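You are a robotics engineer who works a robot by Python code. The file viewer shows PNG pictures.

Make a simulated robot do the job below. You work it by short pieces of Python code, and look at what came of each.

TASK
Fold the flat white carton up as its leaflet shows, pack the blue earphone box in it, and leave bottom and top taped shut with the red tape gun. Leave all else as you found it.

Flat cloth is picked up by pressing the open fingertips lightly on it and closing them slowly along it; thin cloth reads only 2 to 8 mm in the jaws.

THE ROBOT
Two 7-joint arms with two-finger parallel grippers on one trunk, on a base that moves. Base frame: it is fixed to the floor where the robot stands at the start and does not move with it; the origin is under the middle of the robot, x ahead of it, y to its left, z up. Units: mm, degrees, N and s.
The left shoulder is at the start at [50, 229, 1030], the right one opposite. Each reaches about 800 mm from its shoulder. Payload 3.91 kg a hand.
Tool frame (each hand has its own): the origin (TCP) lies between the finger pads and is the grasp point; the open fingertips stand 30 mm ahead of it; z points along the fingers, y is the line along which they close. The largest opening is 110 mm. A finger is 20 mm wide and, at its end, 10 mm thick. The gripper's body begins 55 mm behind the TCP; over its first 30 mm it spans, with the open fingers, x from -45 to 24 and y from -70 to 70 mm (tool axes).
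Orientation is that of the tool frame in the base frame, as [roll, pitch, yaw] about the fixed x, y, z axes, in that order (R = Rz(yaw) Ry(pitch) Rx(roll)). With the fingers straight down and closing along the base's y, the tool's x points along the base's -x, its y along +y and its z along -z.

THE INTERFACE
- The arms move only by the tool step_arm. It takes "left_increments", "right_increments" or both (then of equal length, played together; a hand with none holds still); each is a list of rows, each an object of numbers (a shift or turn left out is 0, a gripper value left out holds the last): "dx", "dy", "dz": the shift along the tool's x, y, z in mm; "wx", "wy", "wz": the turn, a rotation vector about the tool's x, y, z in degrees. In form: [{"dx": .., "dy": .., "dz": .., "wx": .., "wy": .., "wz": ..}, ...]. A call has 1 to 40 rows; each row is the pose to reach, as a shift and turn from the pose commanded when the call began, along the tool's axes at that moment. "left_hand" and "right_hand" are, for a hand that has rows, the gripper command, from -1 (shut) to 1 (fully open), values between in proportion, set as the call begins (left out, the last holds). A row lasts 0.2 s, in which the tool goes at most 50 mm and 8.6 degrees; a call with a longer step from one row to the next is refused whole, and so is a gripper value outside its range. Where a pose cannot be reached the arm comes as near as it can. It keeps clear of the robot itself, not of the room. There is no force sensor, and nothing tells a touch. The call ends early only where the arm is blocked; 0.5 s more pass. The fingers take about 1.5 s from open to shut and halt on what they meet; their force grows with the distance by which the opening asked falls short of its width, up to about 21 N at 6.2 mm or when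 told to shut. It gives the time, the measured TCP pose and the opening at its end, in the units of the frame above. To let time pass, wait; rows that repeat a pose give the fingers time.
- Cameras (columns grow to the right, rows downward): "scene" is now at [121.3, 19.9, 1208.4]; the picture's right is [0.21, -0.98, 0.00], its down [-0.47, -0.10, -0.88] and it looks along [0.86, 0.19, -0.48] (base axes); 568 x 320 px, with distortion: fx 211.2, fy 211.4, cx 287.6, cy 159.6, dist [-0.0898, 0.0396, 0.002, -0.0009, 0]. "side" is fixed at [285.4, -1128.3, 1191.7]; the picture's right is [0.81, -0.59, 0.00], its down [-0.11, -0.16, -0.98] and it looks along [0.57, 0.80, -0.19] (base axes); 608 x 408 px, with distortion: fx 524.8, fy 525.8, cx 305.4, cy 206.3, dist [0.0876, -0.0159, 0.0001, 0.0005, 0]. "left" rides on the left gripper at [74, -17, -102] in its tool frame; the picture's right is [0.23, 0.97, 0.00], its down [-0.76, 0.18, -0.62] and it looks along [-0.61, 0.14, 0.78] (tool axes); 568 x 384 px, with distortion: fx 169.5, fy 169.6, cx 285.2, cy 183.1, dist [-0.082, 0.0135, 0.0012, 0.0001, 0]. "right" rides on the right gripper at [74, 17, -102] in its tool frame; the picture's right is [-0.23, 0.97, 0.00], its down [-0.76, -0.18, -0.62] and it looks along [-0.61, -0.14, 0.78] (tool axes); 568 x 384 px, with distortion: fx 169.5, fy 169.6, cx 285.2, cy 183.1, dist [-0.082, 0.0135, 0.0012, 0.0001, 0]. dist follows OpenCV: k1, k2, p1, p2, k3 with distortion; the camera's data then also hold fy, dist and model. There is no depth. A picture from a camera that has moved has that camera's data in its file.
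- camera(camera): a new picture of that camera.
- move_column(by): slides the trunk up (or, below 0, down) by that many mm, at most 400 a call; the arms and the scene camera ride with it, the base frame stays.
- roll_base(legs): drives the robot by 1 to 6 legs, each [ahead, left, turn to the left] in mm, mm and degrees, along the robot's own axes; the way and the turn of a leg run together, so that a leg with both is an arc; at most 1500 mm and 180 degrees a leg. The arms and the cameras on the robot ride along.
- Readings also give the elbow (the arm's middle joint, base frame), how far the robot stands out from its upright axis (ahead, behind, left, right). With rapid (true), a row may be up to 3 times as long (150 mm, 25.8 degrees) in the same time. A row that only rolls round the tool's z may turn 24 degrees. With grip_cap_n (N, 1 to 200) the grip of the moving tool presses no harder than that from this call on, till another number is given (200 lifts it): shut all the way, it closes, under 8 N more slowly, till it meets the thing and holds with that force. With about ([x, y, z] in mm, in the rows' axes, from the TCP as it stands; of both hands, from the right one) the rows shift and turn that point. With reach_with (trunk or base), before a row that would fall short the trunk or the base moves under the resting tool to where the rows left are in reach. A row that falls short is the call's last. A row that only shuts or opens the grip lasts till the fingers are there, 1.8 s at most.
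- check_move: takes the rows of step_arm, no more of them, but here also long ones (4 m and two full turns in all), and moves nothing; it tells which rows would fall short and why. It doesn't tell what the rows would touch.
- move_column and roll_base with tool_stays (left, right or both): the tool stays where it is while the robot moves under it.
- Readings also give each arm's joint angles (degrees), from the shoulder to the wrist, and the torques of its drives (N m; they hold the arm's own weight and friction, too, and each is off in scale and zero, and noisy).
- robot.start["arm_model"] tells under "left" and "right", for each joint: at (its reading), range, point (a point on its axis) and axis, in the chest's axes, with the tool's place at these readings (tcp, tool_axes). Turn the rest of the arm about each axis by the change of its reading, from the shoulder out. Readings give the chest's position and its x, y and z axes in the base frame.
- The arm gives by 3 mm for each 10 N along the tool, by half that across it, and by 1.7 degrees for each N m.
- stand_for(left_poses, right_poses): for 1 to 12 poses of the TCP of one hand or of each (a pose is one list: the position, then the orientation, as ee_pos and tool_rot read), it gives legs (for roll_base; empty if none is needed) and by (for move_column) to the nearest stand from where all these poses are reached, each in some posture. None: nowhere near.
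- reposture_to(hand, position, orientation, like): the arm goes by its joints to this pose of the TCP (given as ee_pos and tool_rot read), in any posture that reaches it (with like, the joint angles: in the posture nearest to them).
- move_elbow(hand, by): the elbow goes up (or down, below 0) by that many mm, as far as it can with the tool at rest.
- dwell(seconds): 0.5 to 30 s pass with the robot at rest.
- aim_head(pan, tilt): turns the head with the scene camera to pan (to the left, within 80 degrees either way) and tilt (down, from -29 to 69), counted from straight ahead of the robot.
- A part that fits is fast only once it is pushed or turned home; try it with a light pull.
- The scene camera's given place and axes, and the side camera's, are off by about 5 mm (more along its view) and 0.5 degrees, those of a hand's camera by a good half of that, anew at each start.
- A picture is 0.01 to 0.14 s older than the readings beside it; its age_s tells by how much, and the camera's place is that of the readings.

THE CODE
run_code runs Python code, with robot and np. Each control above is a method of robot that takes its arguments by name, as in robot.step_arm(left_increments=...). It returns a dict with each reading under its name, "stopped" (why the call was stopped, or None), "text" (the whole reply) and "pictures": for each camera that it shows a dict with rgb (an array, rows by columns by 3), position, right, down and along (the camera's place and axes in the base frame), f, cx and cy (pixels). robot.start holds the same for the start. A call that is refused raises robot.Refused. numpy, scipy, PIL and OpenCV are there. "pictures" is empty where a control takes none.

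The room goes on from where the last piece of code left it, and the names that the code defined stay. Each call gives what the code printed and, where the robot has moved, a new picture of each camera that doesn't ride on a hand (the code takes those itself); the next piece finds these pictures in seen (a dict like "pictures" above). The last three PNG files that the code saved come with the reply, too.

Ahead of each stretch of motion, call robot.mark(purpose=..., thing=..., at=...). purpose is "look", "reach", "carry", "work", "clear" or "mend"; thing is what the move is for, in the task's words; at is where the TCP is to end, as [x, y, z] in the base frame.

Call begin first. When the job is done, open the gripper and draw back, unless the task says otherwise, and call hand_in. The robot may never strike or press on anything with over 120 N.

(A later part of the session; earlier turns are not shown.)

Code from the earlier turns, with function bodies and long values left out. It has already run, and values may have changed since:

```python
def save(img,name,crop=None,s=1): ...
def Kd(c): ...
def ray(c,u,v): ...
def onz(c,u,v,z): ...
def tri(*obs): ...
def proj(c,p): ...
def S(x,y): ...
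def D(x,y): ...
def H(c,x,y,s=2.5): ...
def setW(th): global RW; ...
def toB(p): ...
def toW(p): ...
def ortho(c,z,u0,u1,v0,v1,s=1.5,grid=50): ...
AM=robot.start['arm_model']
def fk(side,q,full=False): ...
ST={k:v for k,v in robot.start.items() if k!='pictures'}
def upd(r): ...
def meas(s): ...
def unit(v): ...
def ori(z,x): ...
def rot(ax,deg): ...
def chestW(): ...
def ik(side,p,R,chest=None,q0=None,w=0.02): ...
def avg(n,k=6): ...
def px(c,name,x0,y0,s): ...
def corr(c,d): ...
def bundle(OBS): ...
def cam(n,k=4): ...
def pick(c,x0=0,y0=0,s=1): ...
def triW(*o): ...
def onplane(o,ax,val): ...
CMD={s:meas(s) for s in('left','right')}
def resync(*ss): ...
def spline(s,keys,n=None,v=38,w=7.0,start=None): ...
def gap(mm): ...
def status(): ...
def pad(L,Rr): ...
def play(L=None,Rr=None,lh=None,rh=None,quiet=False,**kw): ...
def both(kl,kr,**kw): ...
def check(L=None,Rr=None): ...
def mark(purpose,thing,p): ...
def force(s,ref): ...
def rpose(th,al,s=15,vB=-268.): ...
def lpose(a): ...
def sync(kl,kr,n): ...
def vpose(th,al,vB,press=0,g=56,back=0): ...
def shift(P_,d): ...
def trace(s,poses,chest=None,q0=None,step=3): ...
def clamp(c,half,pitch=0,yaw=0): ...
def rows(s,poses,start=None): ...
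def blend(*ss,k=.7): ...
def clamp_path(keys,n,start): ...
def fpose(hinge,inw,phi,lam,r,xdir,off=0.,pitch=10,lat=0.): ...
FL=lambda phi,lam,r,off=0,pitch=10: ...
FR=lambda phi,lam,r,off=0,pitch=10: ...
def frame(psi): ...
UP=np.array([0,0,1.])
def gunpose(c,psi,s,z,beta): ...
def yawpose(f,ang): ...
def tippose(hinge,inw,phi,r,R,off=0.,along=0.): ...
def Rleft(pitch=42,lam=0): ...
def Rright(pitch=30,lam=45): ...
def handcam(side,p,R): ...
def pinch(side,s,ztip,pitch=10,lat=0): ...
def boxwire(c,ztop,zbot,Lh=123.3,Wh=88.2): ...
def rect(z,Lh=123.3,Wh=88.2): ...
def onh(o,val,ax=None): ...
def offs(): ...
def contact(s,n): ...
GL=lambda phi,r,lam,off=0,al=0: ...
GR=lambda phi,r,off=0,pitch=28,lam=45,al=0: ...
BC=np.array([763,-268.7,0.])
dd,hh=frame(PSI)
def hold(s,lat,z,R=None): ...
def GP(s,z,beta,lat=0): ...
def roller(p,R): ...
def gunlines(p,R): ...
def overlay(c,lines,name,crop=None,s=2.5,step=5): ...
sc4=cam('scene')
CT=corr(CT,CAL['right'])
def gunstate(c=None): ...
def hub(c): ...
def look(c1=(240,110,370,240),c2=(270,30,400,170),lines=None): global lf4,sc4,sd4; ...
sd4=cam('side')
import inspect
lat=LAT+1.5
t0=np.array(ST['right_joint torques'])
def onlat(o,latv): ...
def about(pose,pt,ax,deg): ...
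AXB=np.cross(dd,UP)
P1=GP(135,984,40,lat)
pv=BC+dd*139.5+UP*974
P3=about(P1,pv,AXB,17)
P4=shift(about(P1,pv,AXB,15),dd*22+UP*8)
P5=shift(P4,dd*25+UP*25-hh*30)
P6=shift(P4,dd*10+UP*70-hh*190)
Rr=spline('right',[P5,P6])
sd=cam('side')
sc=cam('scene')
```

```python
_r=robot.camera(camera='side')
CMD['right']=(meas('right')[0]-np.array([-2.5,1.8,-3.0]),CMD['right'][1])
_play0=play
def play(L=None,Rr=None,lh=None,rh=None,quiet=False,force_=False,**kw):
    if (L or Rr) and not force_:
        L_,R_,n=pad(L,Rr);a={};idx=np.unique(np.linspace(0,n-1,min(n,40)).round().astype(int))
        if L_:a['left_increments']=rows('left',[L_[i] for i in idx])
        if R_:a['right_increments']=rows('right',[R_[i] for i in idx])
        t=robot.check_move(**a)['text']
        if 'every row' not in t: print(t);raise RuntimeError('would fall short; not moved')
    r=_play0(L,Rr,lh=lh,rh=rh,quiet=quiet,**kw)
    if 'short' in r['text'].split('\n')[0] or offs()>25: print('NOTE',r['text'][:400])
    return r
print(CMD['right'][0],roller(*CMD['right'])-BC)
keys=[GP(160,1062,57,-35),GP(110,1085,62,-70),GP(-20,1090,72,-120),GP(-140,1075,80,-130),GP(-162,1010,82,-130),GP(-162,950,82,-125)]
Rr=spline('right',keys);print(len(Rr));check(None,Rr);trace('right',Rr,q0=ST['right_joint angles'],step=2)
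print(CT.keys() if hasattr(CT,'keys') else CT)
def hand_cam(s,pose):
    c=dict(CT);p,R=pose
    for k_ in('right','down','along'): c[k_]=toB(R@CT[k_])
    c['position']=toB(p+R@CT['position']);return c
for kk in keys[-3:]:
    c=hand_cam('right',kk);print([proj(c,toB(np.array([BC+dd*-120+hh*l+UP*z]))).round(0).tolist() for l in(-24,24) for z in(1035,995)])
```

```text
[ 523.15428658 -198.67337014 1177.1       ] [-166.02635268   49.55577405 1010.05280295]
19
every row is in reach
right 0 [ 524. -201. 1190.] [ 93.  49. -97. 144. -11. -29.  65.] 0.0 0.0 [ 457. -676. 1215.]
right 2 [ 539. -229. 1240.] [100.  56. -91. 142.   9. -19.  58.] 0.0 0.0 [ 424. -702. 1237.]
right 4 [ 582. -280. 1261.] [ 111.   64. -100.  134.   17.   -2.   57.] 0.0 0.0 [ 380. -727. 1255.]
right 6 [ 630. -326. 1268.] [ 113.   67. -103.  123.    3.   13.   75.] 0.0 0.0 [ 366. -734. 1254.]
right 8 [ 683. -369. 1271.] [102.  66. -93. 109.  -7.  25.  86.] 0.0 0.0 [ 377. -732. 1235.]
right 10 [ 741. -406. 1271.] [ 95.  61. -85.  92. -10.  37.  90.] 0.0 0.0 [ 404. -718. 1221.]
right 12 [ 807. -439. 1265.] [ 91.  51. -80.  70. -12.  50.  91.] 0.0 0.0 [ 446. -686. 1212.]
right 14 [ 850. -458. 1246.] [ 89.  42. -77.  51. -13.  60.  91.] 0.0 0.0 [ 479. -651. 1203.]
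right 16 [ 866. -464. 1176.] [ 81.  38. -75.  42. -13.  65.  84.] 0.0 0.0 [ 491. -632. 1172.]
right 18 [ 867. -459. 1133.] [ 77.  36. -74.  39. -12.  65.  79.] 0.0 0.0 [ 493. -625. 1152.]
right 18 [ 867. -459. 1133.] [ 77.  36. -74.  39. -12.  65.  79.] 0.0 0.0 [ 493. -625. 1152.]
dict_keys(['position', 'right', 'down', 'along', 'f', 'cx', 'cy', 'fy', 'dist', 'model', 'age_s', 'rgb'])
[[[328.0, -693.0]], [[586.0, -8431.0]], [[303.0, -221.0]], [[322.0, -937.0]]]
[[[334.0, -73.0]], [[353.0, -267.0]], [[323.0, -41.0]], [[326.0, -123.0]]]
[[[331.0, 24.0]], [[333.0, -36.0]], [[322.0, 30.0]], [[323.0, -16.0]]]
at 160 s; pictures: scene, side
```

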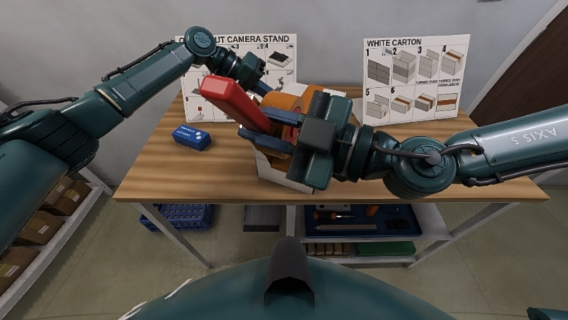

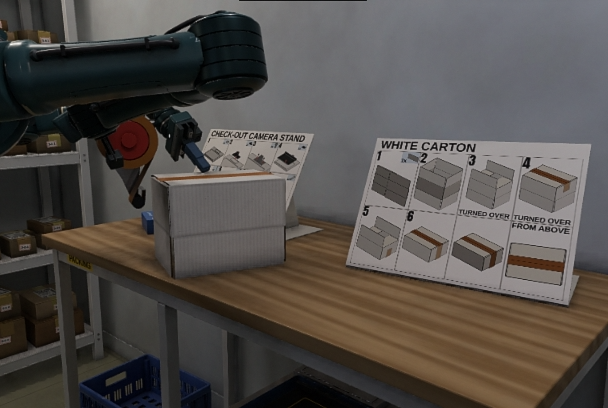

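```python
mark('mend','tape gun back to the far end of the bottom seam',keys[-1][0])
play(None,Rr)
rc=cam('right');gunstate(rc)
sd=cam('side');sc=cam('scene')
save(sc['rgb'],'b.png',(230,70,370,200),7)
save(np.clip(rc['rgb'].astype(float)*1.6,0,255).astype(np.uint8),'a.png',(260,0,420,140),6)
```

```text
left tcp [ 778.9 -182.8 1065.9] off [3.1 1.2 3.9] rot off [-0.6 -0.   0.4] gap 0.0 q [76, 27, -68, 68, 110, -67, 18] elb [ 520.  124. 1147.]
right tcp [ 865.5 -457.9 1130.2] off [-1.4  1.5 -3.1] rot off [-0.2 -0.1 -0. ] gap 22.0 q [81, 37, -86, 41, 0, 64, 74] elb [ 490. -629. 1166.]
gun turn 1.2 slip 3.1 r 0.6 | roller s -157.4 lat -124.6 z 943.9 beta 83.0 | gap 22.0
at 164 s; pictures: scene, side, b.png, a.png
```

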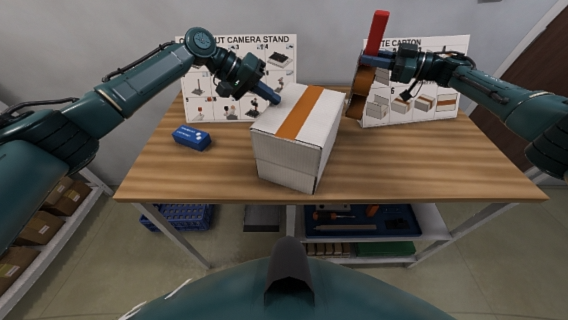

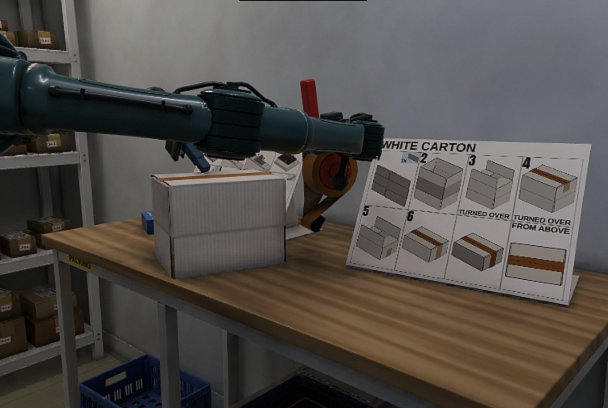

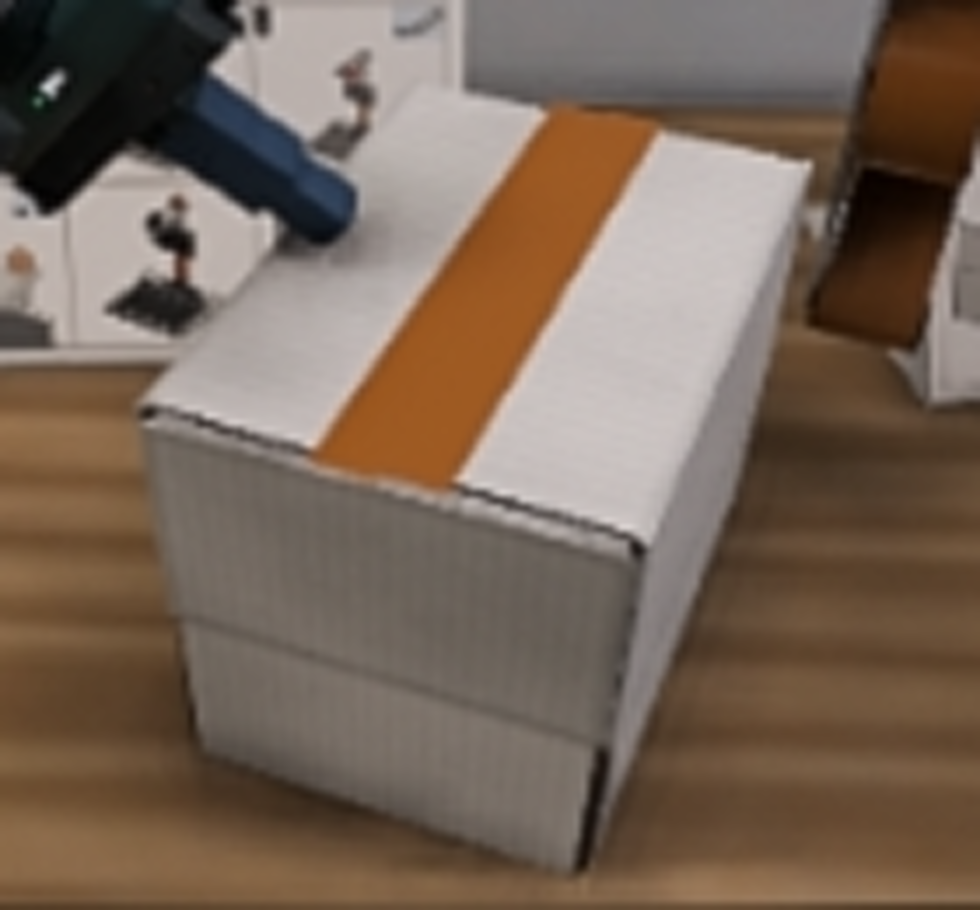

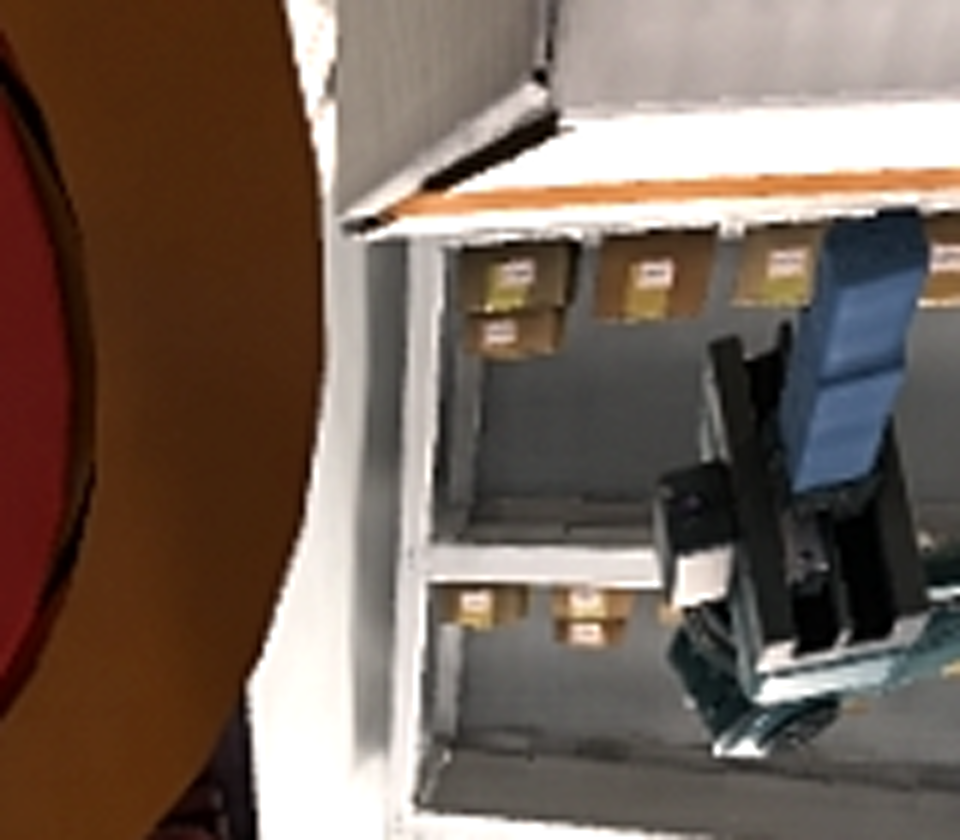

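```python
overlay(sd,rect(1036),'a.png',(270,130,380,240),9,step=8)
overlay(sc,rect(1036),'b.png',(240,75,360,200),8,step=8)
overlay(rc,rect(1036),'c.png',(290,0,400,70),9,step=8)
print(chestW())
```

```text
(array([ 187.53594434, -228.0820238 , 1206.3       ]), array([[ 1.00003736e+00,  2.59121221e-03, -2.11324796e-05],
       [-2.59121221e-03,  1.00003736e+00, -9.77415894e-05],
       [ 0.00000000e+00,  1.00000000e-04,  1.00000000e+00]]))
at 164 s; pictures: a.png, b.png, c.png
```

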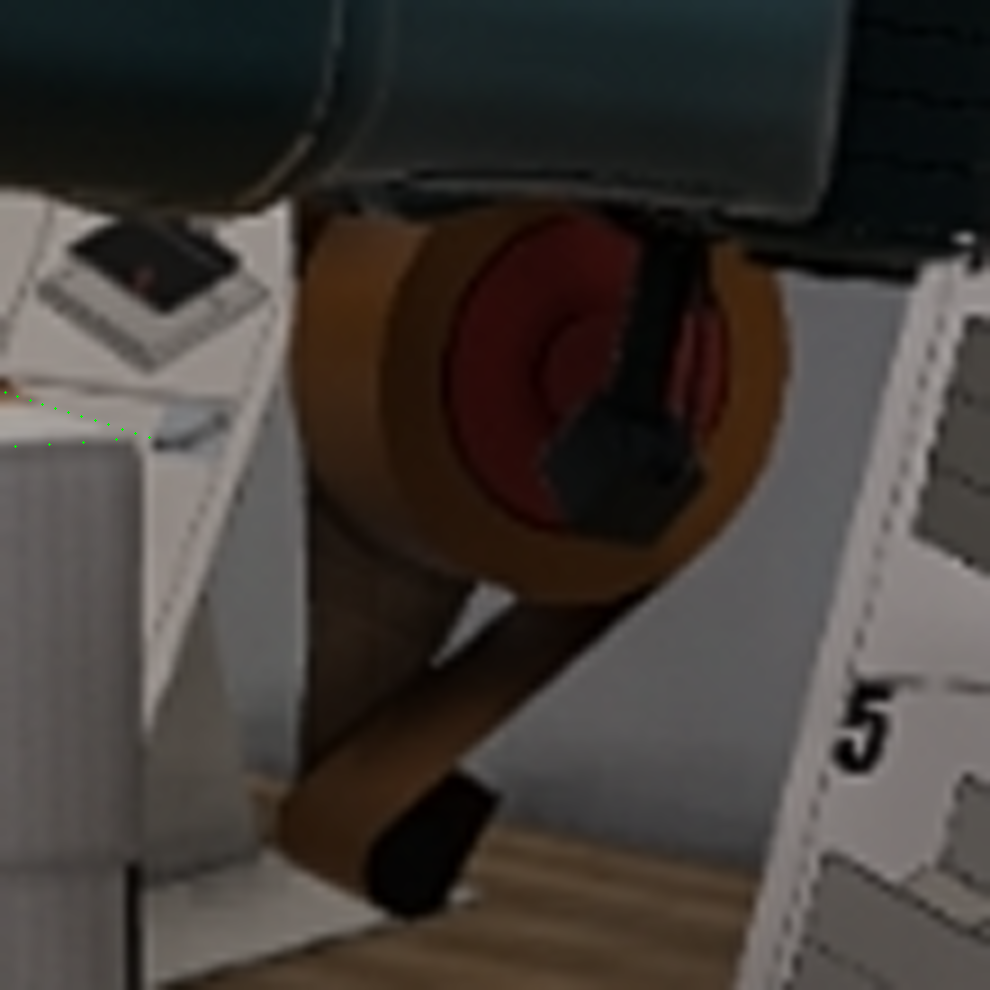

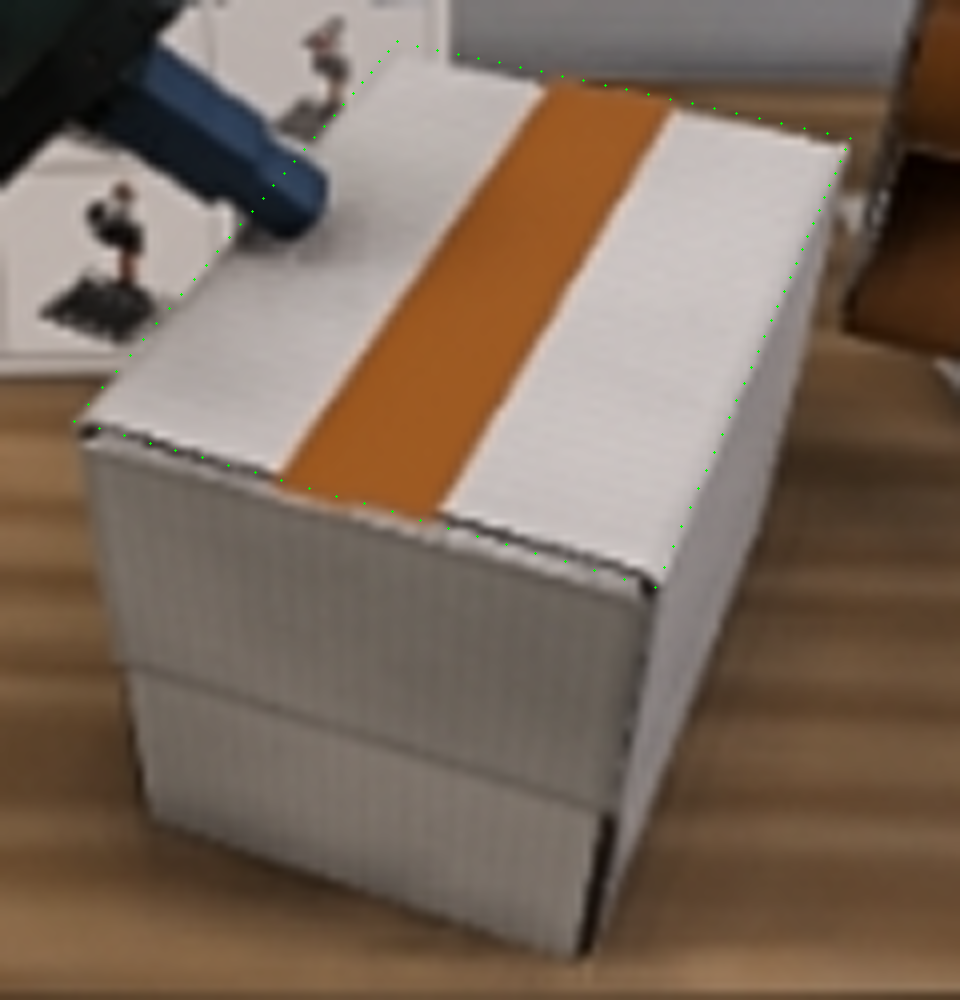

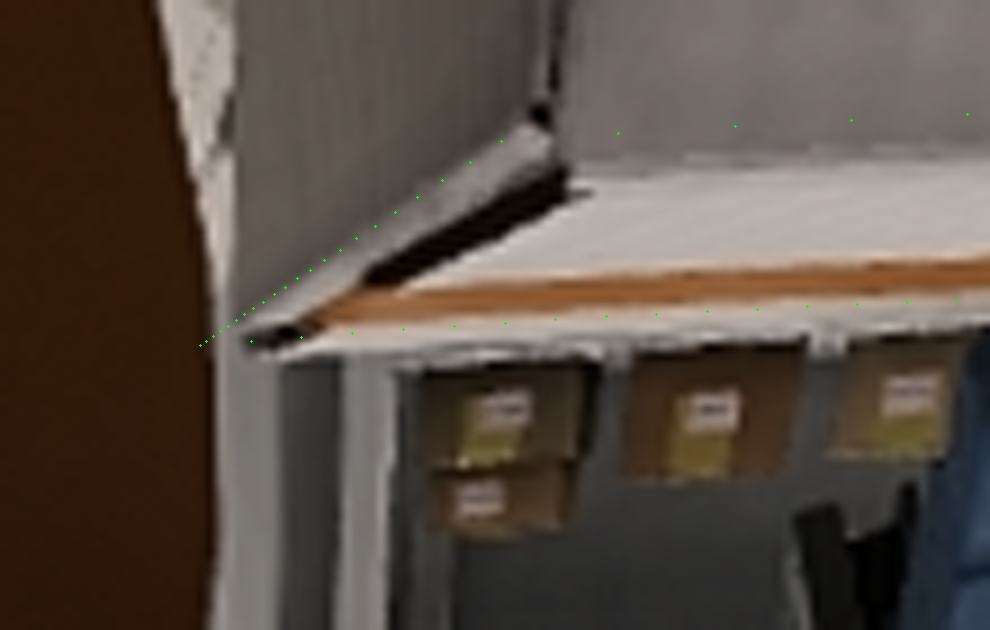

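```python
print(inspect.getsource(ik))
cp,cR=chestW()
print({k:ST[k] for k in ST if 'out' in k or 'ahead' in k or 'stand' in k})
for du,dv,dz in[(60,-90,0),(75,-110,0),(75,-130,0),(75,-130,60)]:
    ch=(cp+[du,dv,dz],cR);print('---',du,dv,dz);q=np.array(ST['right_joint angles'],float)
    for nm,P_ in[('f105',GP(-128,995,105)),('f115',GP(-128,995,115)),('f122',GP(-128,995,122)),('c110',GP(-122,1045,110)),('top',GP(0,1050,62)),('n30',GP(125,1050,30)),('n20',GP(145,1043,20)),('w15',GP(132,1020,15)),('w15',GP(132,980,15)),('cut',GP(137,980,52))]:
        q,ep,er,el=ik('right',*P_,chest=ch,q0=q,w=0.01);print(nm,P_[0].round(0),q,ep,er,el)
    print(ik('left',*CMD['left'],chest=ch,q0=np.array(ST['left_joint angles'],float),w=0.01))
```

```text
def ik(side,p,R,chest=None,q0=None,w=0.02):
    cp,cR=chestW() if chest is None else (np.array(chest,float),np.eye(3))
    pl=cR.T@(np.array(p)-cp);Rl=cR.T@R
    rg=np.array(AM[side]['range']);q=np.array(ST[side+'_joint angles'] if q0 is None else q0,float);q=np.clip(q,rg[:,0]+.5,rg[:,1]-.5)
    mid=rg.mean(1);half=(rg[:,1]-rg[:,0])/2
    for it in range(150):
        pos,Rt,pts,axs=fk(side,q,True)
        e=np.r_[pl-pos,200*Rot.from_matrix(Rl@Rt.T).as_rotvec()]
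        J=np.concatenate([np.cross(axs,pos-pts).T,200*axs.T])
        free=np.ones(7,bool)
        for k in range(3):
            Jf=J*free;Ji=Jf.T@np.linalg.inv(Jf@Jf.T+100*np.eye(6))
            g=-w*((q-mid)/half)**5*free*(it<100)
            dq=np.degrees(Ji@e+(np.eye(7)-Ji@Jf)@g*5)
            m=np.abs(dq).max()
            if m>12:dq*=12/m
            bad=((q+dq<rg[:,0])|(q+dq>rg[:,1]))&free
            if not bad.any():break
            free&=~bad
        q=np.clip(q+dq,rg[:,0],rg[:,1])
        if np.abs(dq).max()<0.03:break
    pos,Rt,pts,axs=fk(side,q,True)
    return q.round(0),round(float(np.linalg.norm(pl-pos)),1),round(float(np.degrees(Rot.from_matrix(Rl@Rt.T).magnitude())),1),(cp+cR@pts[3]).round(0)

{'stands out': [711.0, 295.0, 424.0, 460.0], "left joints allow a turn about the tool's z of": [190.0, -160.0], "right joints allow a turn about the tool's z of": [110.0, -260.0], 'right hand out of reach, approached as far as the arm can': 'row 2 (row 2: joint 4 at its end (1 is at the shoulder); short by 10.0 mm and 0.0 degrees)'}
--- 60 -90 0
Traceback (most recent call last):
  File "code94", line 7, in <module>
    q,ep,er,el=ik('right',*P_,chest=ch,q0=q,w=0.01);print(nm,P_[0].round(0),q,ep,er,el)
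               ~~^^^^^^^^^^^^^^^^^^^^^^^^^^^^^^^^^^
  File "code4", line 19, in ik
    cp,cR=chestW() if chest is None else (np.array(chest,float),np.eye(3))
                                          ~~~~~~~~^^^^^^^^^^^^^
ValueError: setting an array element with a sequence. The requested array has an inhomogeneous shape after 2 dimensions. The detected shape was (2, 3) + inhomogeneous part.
at 164 s; pictures: none, as the robot has not moved
```

```python
print(AM['right']['range'],AM['left']['range'])
for du,dv,dz in[(60,-90,0),(75,-110,0),(75,-140,0),(75,-140,60)]:
    ch=cp+[du,dv,dz];print('---',du,dv,dz);q=np.array(ST['right_joint angles'],float)
    for nm,P_ in[('f105',GP(-128,995,105)),('f115',GP(-128,995,115)),('f122',GP(-128,995,122)),('c110',GP(-122,1045,110)),('top',GP(0,1050,62)),('n30',GP(125,1050,30)),('n20',GP(145,1043,20)),('w15',GP(132,1020,15)),('w15',GP(132,980,15)),('cut',GP(137,980,52))]:
        q,ep,er,el=ik('right',*P_,chest=ch,q0=q,w=0.01);print(nm,P_[0].round(0),q,ep,er,el)
    print(ik('left',*CMD['left'],chest=ch,q0=np.array(ST['left_joint angles'],float),w=0.01))
```

```text
[[-66.0, 170.0], [-23.0, 147.0], [-147.0, 147.0], [2.0, 144.0], [-164.0, 164.0], [-115.0, 115.0], [-172.0, 172.0]] [[-66.0, 170.0], [-23.0, 147.0], [-147.0, 147.0], [2.0, 144.0], [-164.0, 164.0], [-115.0, 115.0], [-172.0, 172.0]]
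--- 60 -90 0
f105 [ 950. -359. 1161.] [ 84.  20. -86.  44.  -2.  43. 101.] 0.0 0.0 [ 594. -637. 1177.]
f115 [ 975. -370. 1144.] [ 83.  10. -83.  22.  -5.  56. 110.] 0.0 0.0 [ 604. -584. 1170.]
f122 [ 991. -376. 1130.] [ 82.   5. -79.  10.  -9.  60. 115.] 7.3 1.8 [ 606. -554. 1167.]
c110 [ 957. -362. 1203.] [ 86.  19. -80.  41. -12.  46. 114.] 0.0 0.0 [ 597. -628. 1190.]
top [ 708. -256. 1225.] [100.  37. -98. 116. -17. -12.  86.] 0.0 0.0 [ 552. -720. 1248.]
n30 [ 516. -175. 1169.] [  93.   13. -101.  140.  -11.  -60.   41.] 0.0 0.0 [ 604. -597. 1220.]
n20 [ 480. -160. 1136.] [  75.    7. -100.  140.  -17.  -66.   16.] 0.0 0.0 [ 596. -567. 1122.]
w15 [ 485. -162. 1099.] [ 59.  12. -98. 137. -23. -57.   0.] 0.0 0.0 [ 560. -592. 1046.]
w15 [ 485. -162. 1059.] [ 44.  16. -94. 133. -29. -47.  -8.] 0.0 0.0 [ 506. -612.  986.]
cut [ 555. -191. 1143.] [ 50.  20. -73. 136.   3. -44.  13.] 0.0 0.0 [ 529. -636. 1020.]
(array([ 66.,  44., -58.,  87., 109., -72.,  20.]), 0.0, 0.0, array([ 517.,  114., 1122.]))
--- 75 -110 0
f105 [ 950. -359. 1161.] [ 84.  22. -87.  52.  -0.  37. 100.] 0.0 0.0 [ 606. -665. 1178.]
f115 [ 975. -370. 1144.] [ 83.  16. -86.  36.  -2.  46. 109.] 0.0 0.0 [ 614. -631. 1169.]
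f122 [ 991. -376. 1130.] [ 82.   7. -82.  17.  -5.  57. 115.] 0.0 0.0 [ 620. -583. 1164.]
c110 [ 957. -362. 1203.] [ 87.  21. -83.  49.  -8.  39. 114.] 0.0 0.0 [ 609. -660. 1193.]
top [ 708. -256. 1225.] [100.  34. -97. 118. -12. -17.  81.] 0.0 0.0 [ 576. -725. 1251.]
n30 [ 516. -175. 1169.] [  92.    7. -100.  138.  -10.  -65.   39.] 0.0 0.0 [ 623. -586. 1212.]
n20 [ 480. -160. 1136.] [ 73.   2. -99. 137. -17. -69.  14.] 0.0 0.0 [ 608. -556. 1111.]
w15 [ 485. -162. 1099.] [ 56.   7. -98. 135. -24. -60.  -2.] 0.0 0.0 [ 569. -583. 1032.]
w15 [ 485. -162. 1059.] [ 41.  11. -95. 131. -30. -50. -11.] 0.0 0.0 [ 514. -606.  973.]
cut [ 555. -191. 1143.] [ 46.  14. -73. 135.   1. -48.   9.] 0.0 0.0 [ 536. -624.  998.]
(array([ 65.,  48., -57.,  90., 111., -72.,  19.]), 0.0, 0.0, array([ 515.,  111., 1124.]))
--- 75 -140 0
f105 [ 950. -359. 1161.] [ 84.  18. -88.  51.   0.  35. 100.] 0.0 0.0 [ 612. -676. 1178.]
f115 [ 975. -370. 1144.] [ 83.  12. -86.  35.  -2.  44. 109.] 0.0 0.0 [ 618. -642. 1169.]
f122 [ 991. -376. 1130.] [ 82.   1. -81.  12.  -6.  57. 115.] 0.0 0.0 [ 620. -585. 1166.]
c110 [ 957. -362. 1203.] [ 87.  17. -83.  48.  -9.  37. 114.] 0.0 0.0 [ 614. -671. 1193.]
top [ 708. -256. 1225.] [100.  28. -98. 115. -11. -19.  81.] 0.0 0.0 [ 590. -727. 1255.]
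n30 [ 516. -175. 1169.] [ 92.   1. -99. 133.  -9. -65.  39.] 0.0 0.0 [ 623. -585. 1214.]
n20 [ 480. -160. 1136.] [ 73.  -4. -99. 131. -16. -69.  14.] 0.0 0.0 [ 606. -558. 1111.]
w15 [ 485. -162. 1099.] [ 56.   1. -97. 129. -23. -60.  -2.] 0.0 0.0 [ 569. -583. 1031.]
w15 [ 485. -162. 1059.] [ 41.   5. -95. 125. -29. -50. -11.] 0.0 0.0 [ 515. -604.  971.]
cut [ 555. -191. 1143.] [ 45.   8. -73. 130.   0. -49.   6.] 0.0 0.0 [ 535. -620.  991.]
(array([ 64.,  51., -55.,  89., 113., -74.,  15.]), 0.0, 0.0, array([ 504.,   92., 1126.]))
--- 75 -140 60
f105 [ 950. -359. 1161.] [ 77.  16. -85.  46.   0.  38.  93.] 0.0 0.0 [ 609. -666. 1202.]
f115 [ 975. -370. 1144.] [ 77.   8. -82.  26.  -3.  49. 103.] 0.0 0.0 [ 615. -619. 1197.]
f122 [ 991. -376. 1130.] [ 76.   2. -79.  14.  -6.  55. 109.] 6.4 1.5 [ 615. -590. 1195.]
c110 [ 957. -362. 1203.] [ 80.  16. -80.  46.  -9.  38. 107.] 0.0 0.0 [ 612. -665. 1217.]
top [ 708. -256. 1225.] [ 86.  29. -94. 114. -16. -19.  74.] 0.0 0.0 [ 593. -728. 1247.]
n30 [ 516. -175. 1169.] [  70.    5. -101.  130.  -21.  -59.   26.] 0.0 0.0 [ 604. -602. 1159.]
n20 [ 480. -160. 1136.] [ 51.   2. -99. 127. -27. -57.   1.] 0.0 0.0 [ 551. -589. 1068.]
w15 [ 485. -162. 1099.] [ 38.   6. -95. 123. -33. -47. -10.] 0.0 0.0 [ 502. -612. 1021.]
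w15 [ 485. -162. 1059.] [ 27.   9. -91. 118. -38. -36. -14.] 0.0 0.0 [ 451. -626.  990.]
cut [ 555. -191. 1143.] [ 34.  11. -75. 126.  -6. -39.   3.] 0.0 0.0 [ 489. -638. 1014.]
(array([ 57.,  50., -56.,  87., 110., -70.,  10.]), 0.0, 0.0, array([ 496.,   88., 1161.]))
at 164 s; pictures: none, as the robot has not moved
```

```python
mark('mend','stand nearer, to start the tape on the far end wall',CMD['right'][0])
r=upd(robot.roll_base(legs=[[80,-60,0]],tool_stays='both'));print(r['stopped'],r['text'][:300]);status();print(chestW())
rc=cam('right');gunstate(rc)
sd=cam('side');sc=cam('scene')
overlay(sd,rect(1036),'a.png',(140,130,380,290),4,step=8)
overlay(rc,rect(1036),'c.png',(290,0,400,70),9,step=8)
```

```text
None clock: 166.5
left_ee_pos: [799.9, -15.1, 1065.9]
left_tool_rot: [-132.6, 14.0, -176.0]
left_finger_gap: 0.0
left_joint angles: [71.1, 45.7, -66.2, 93.2, 111.2, -64.4, 24.5]
left_joint torques: [8.11, 1.34, 3.29, 1.71, -0.19, -0.29, 0.0]
left_elbow: [495.4, 262.1, 1139.8]
right_ee_pos: [945.1, -265.0
left tcp [ 778.6 -183.8 1065.9] off [2.9 0.2 3.9] rot off [-0.6  0.1  0.2] gap 0.0 q [71, 46, -66, 93, 111, -64, 24] elb [ 540.  151. 1140.]
right tcp [ 867.8 -458.7 1129.9] off [ 0.9  0.7 -3.4] rot off [-0.2 -0.1 -0. ] gap 22.0 q [79, 53, -88, 80, 3, 40, 71] elb [ 519. -752. 1173.]
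(array([ 269.57319273, -289.19879627, 1207.5       ]), array([[ 9.99981885e-01,  2.37459655e-03, -1.18874069e-04],
       [-2.37459655e-03,  9.99981885e-01, -7.66091098e-05],
       [ 1.00000000e-04,  1.00000000e-04,  1.00000000e+00]]))
gun turn 1.2 slip 3.1 r 0.6 | roller s -159.8 lat -124.5 z 943.6 beta 83.0 | gap 22.0
at 166 s; pictures: scene, side, a.png, c.png
```

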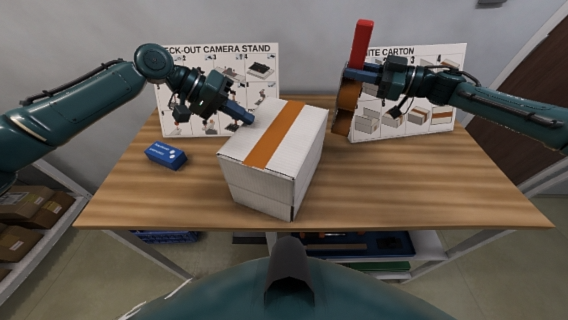

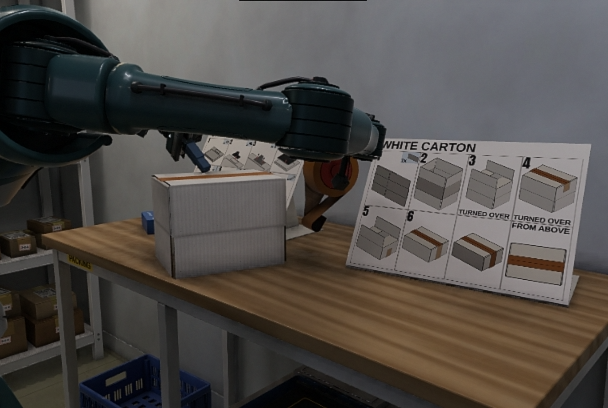

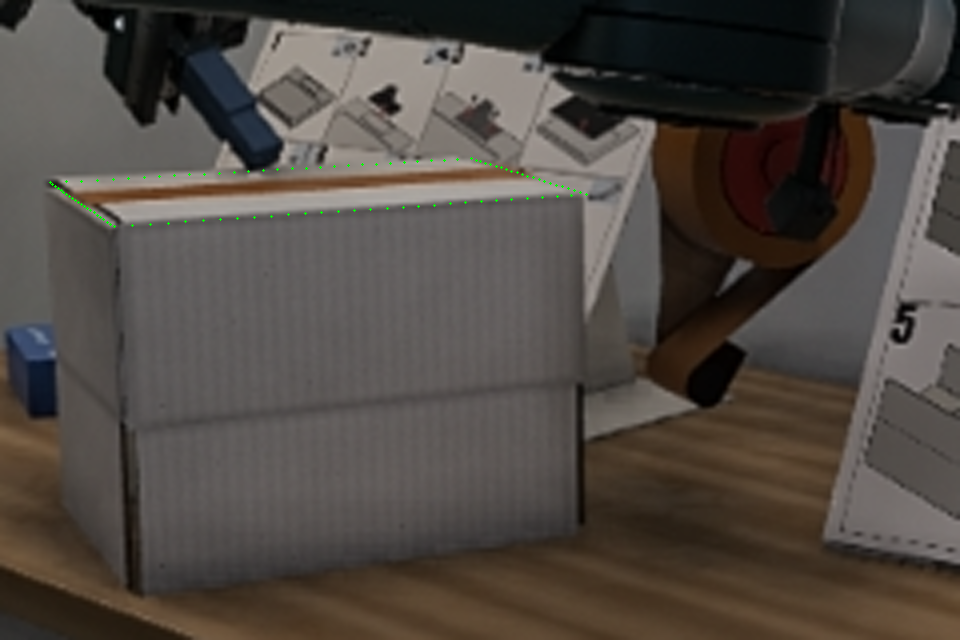

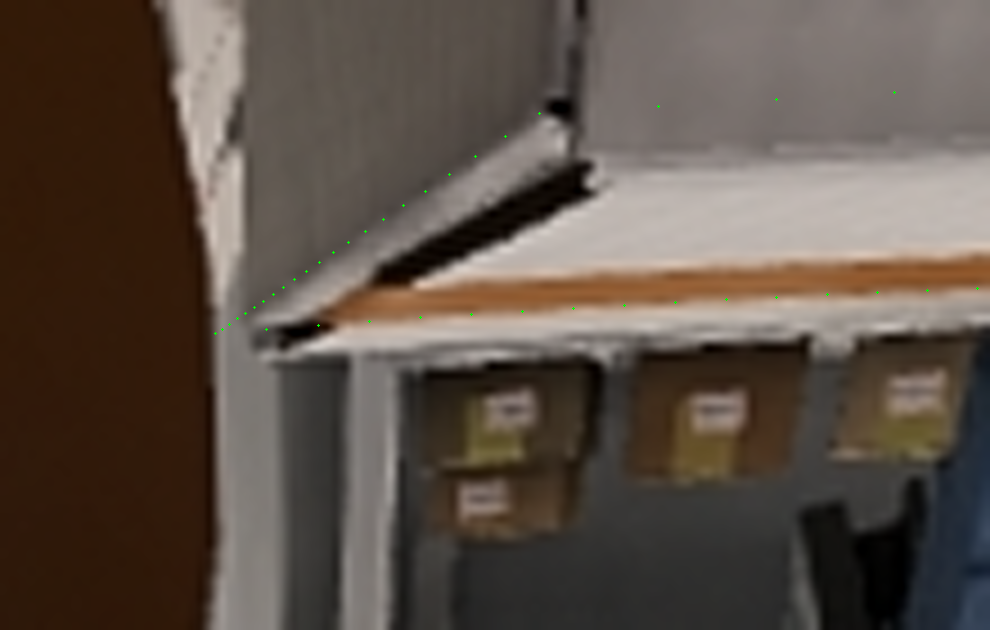

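```python
CMD['right']=(CMD['right'][0]+[2.0,-.8,-.2],CMD['right'][1]);CMD['left']=(CMD['left'][0]+[0,-1,0],CMD['left'][1])
save(sc['rgb'],'a.png',(320,20,490,160),6)
old=sd4 if 'sd4' in globals() else None
save(sd4['rgb'],'b.png',(330,120,600,320),4)
save(sc4['rgb'],'c.png',(330,10,500,150),6)
```

```text
at 166 s; pictures: a.png, b.png, c.png
```

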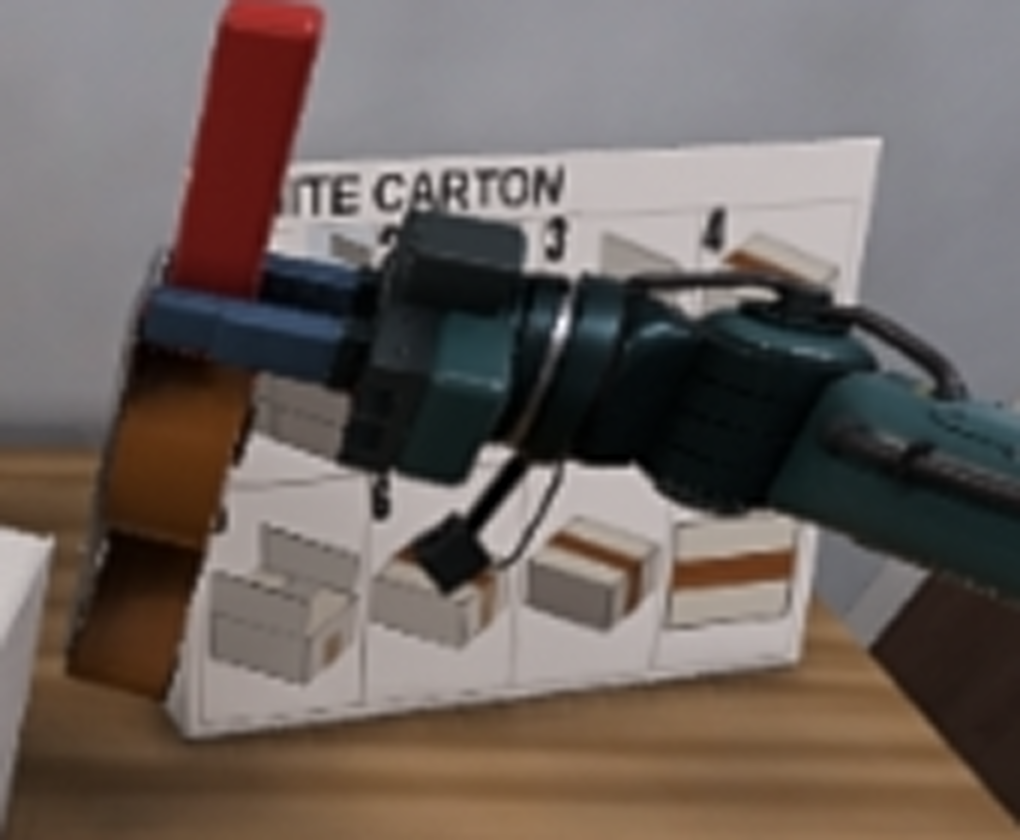

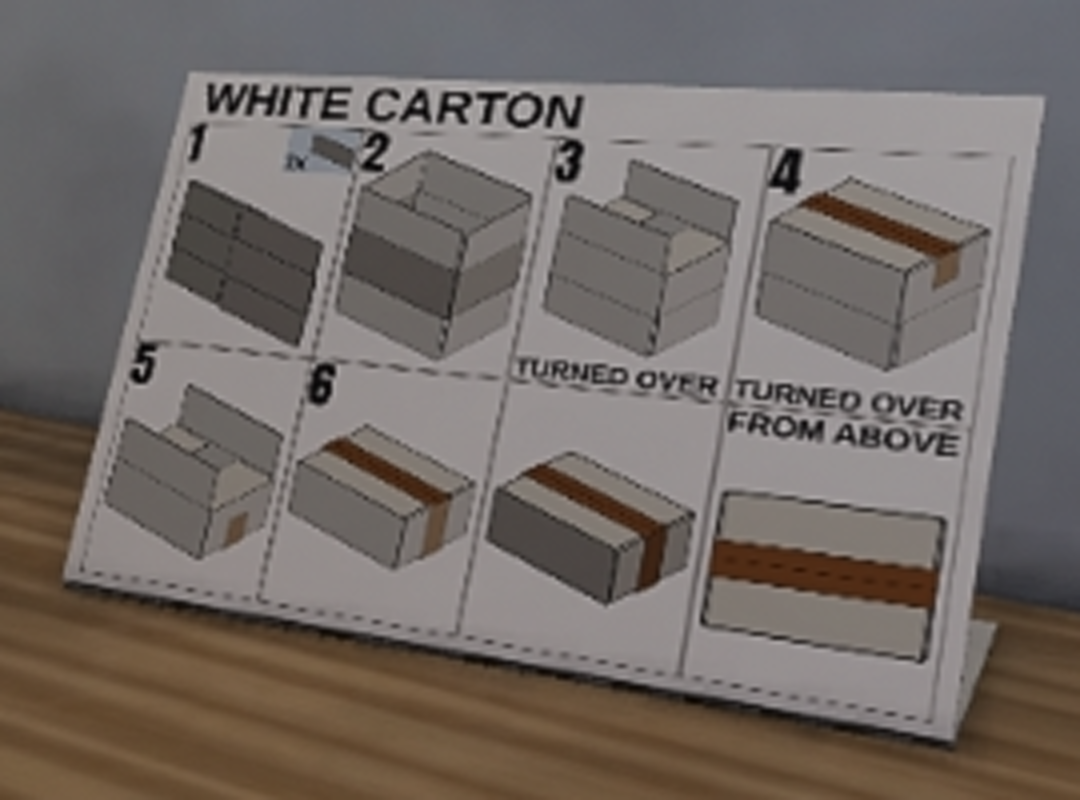

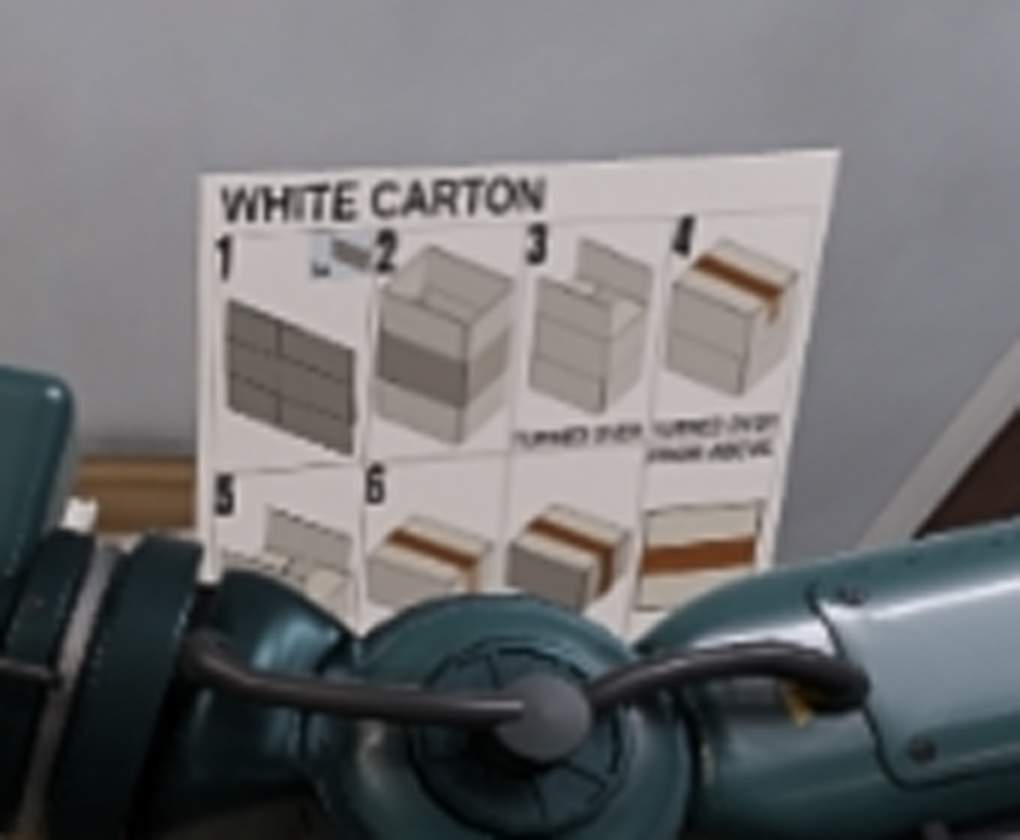

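```python
ks=pick(sd4,330,120,4);kc=pick(sc4,330,10,6)
TL,e=triW(ks(190,72),kc(199,174));TR,e2=triW(ks(1045,97),kc(841,150));print(TL,e,TR,e2)
BL=onplane(ks(63,583),2,851);BR=onplane(ks(952,741),2,851);print(BL,BR)
L2=np.array([BL+(BR-BL)*a+((TL-BL)*(1-a)+(TR-BR)*a)*b for a in np.linspace(0,1,43) for b in np.linspace(0,1,31)])
def boxdist(pts,p,R,lo,hi):
    x=(pts-p)@R;d=np.maximum(np.maximum(np.array(lo)-x,x-np.array(hi)),0);return np.linalg.norm(d,axis=1).min()
def handclear(pts,p,R,side='right',gun=True):
    y0=17 if side=='right' else -17
    parts={'rail':((-45,-72,-88),(26,72,-55)),'body':((-45,-66,-125),(32,66,-85)),'wrist':((-45,-45,-240),(45,45,-120)),'cam':((55,y0-22,-130),(100,y0+22,-85))}
    if gun: parts.update({'roll':((24,-84,-16),(134,28,45)),'handle':((-120,-14,-18),(24,14,22))})
    return {k:round(boxdist(pts,p,R,*v)) for k,v in parts.items()}
for b_ in(100,110,115,120):
    for s_ in(-150,-128): print(b_,s_,handclear(L2,*GP(s_,995,b_,-1.5)))
```

```text
[1055.  -483.3 1113.4] [0.2, 0.2] [1126.8 -898.8 1111.4] [0.5, 0.5]
[ 905.5 -509.8  851. ] [ 979.  -923.9  851. ]
100 -150 {'rail': 71, 'body': 76, 'wrist': 98, 'cam': 116, 'roll': 83, 'handle': 141}
100 -128 {'rail': 91, 'body': 95, 'wrist': 116, 'cam': 135, 'roll': 99, 'handle': 160}
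110 -150 {'rail': 41, 'body': 47, 'wrist': 74, 'cam': 101, 'roll': 68, 'handle': 116}
110 -128 {'rail': 61, 'body': 67, 'wrist': 91, 'cam': 120, 'roll': 81, 'handle': 134}
115 -150 {'rail': 27, 'body': 33, 'wrist': 62, 'cam': 93, 'roll': 66, 'handle': 102}
115 -128 {'rail': 47, 'body': 53, 'wrist': 79, 'cam': 113, 'roll': 75, 'handle': 119}
120 -150 {'rail': 11, 'body': 19, 'wrist': 51, 'cam': 83, 'roll': 67, 'handle': 87}
120 -128 {'rail': 30, 'body': 38, 'wrist': 68, 'cam': 103, 'roll': 73, 'handle': 103}
at 166 s; pictures: none, as the robot has not moved
```

```python
Rr=spline('right',[GP(-163,985,88,-75),GP(-156,997,104,-20),GP(-146,997,112,lat)])
print(min(min(handclear(L2,*x).values()) for x in Rr))
mark('mend','tape gun onto the far end wall',GP(-128,997,112,lat)[0])
play(None,Rr);gunstate();t1=np.array(ST['right_joint torques']);print(t1)
play(None,spline('right',[GP(-129,997,112,lat)],n=4));gunstate();print(force('right',t1),ST['right_joint torques'])
sd=cam('side');save(sd['rgb'],'a.png',(250,120,380,240),8)
```

```text
29
left tcp [ 778.9 -183.2 1067.1] off [3.1 1.7 5.1] rot off [-0.7 -0.   0.2] gap 0.0 q [71, 46, -66, 93, 111, -64, 24] elb [ 540.  151. 1140.]
right tcp [ 983.2 -372.7 1147.8] off [-0.5  2.2 -3.9] rot off [-0.2 -0.2 -0.1] gap 22.0 q [86, 20, -94, 36, 8, 52, 103] elb [ 618. -607. 1182.]
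gun turn 1.0 slip 3.4 r 0.6 | roller s -141.6 lat 0.3 z 991.1 beta 112.7 | gap 22.0
[18.64  0.88  7.29 -0.73  1.38  0.42  0.2 ]
left tcp [ 778.4 -183.2 1067.1] off [2.6 1.8 5.1] rot off [-0.7  0.2  0.1] gap 0.0 q [71, 46, -66, 93, 111, -65, 24] elb [ 540.  151. 1140.]
right tcp [ 967.8 -367.  1148.7] off [-0.3  1.3 -3. ] rot off [-0.6 -1.1 -0.2] gap 22.0 q [86, 25, -94, 46, 7, 46, 102] elb [ 607. -634. 1182.]
gun turn 0.7 slip 3.5 r 0.6 | roller s -128.2 lat -0.5 z 989.9 beta 111.5 | gap 22.0
[ 2.9 -0.9  0.1] [18.0, -0.17, 7.68, 0.34, 1.58, 1.02, 0.67]
at 170 s; pictures: scene, side, a.png
```

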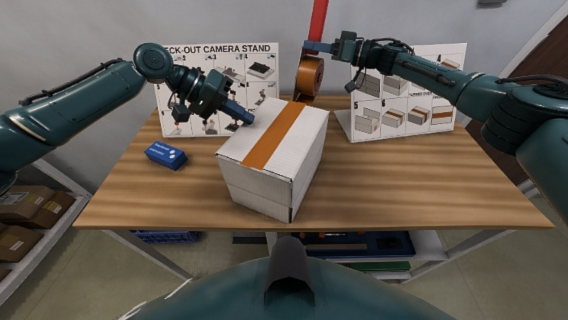

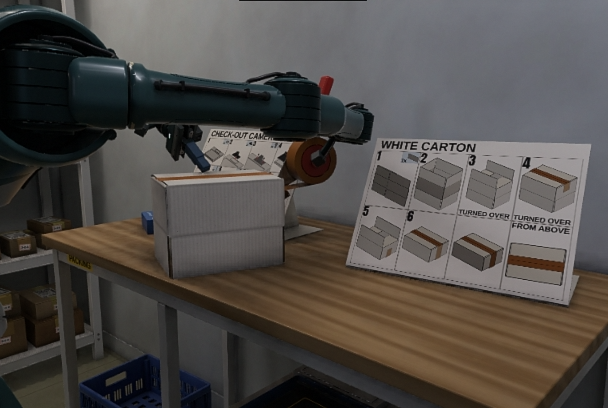

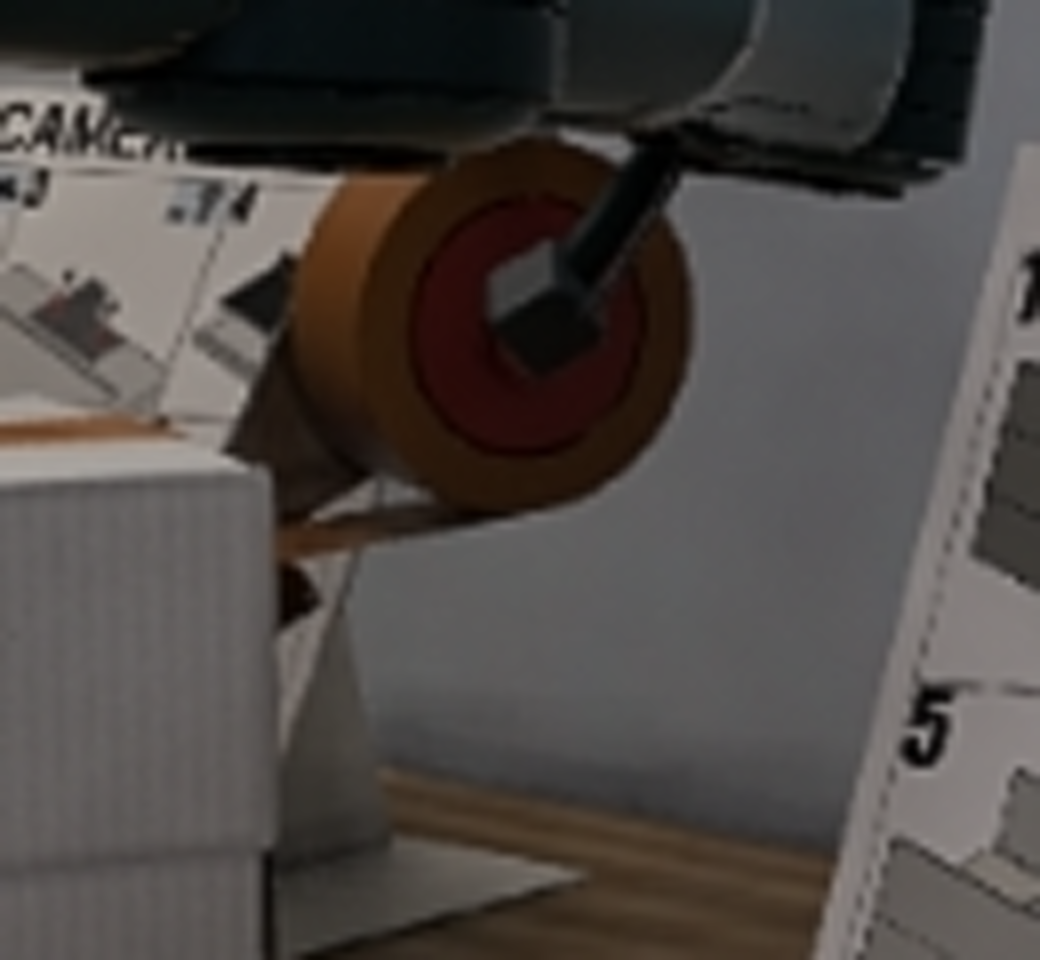

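```python
overlay(sd,rect(1036),'a.png',(140,160,330,290),5,step=8)
sc=cam('scene');overlay(sc,rect(1036),'b.png',(200,60,350,230),6,step=8)
print(ST['left_joint torques'])
```

```text
[10.91, 1.14, 5.19, 1.55, 0.18, 0.38, 0.03]
at 170 s; pictures: a.png, b.png
```

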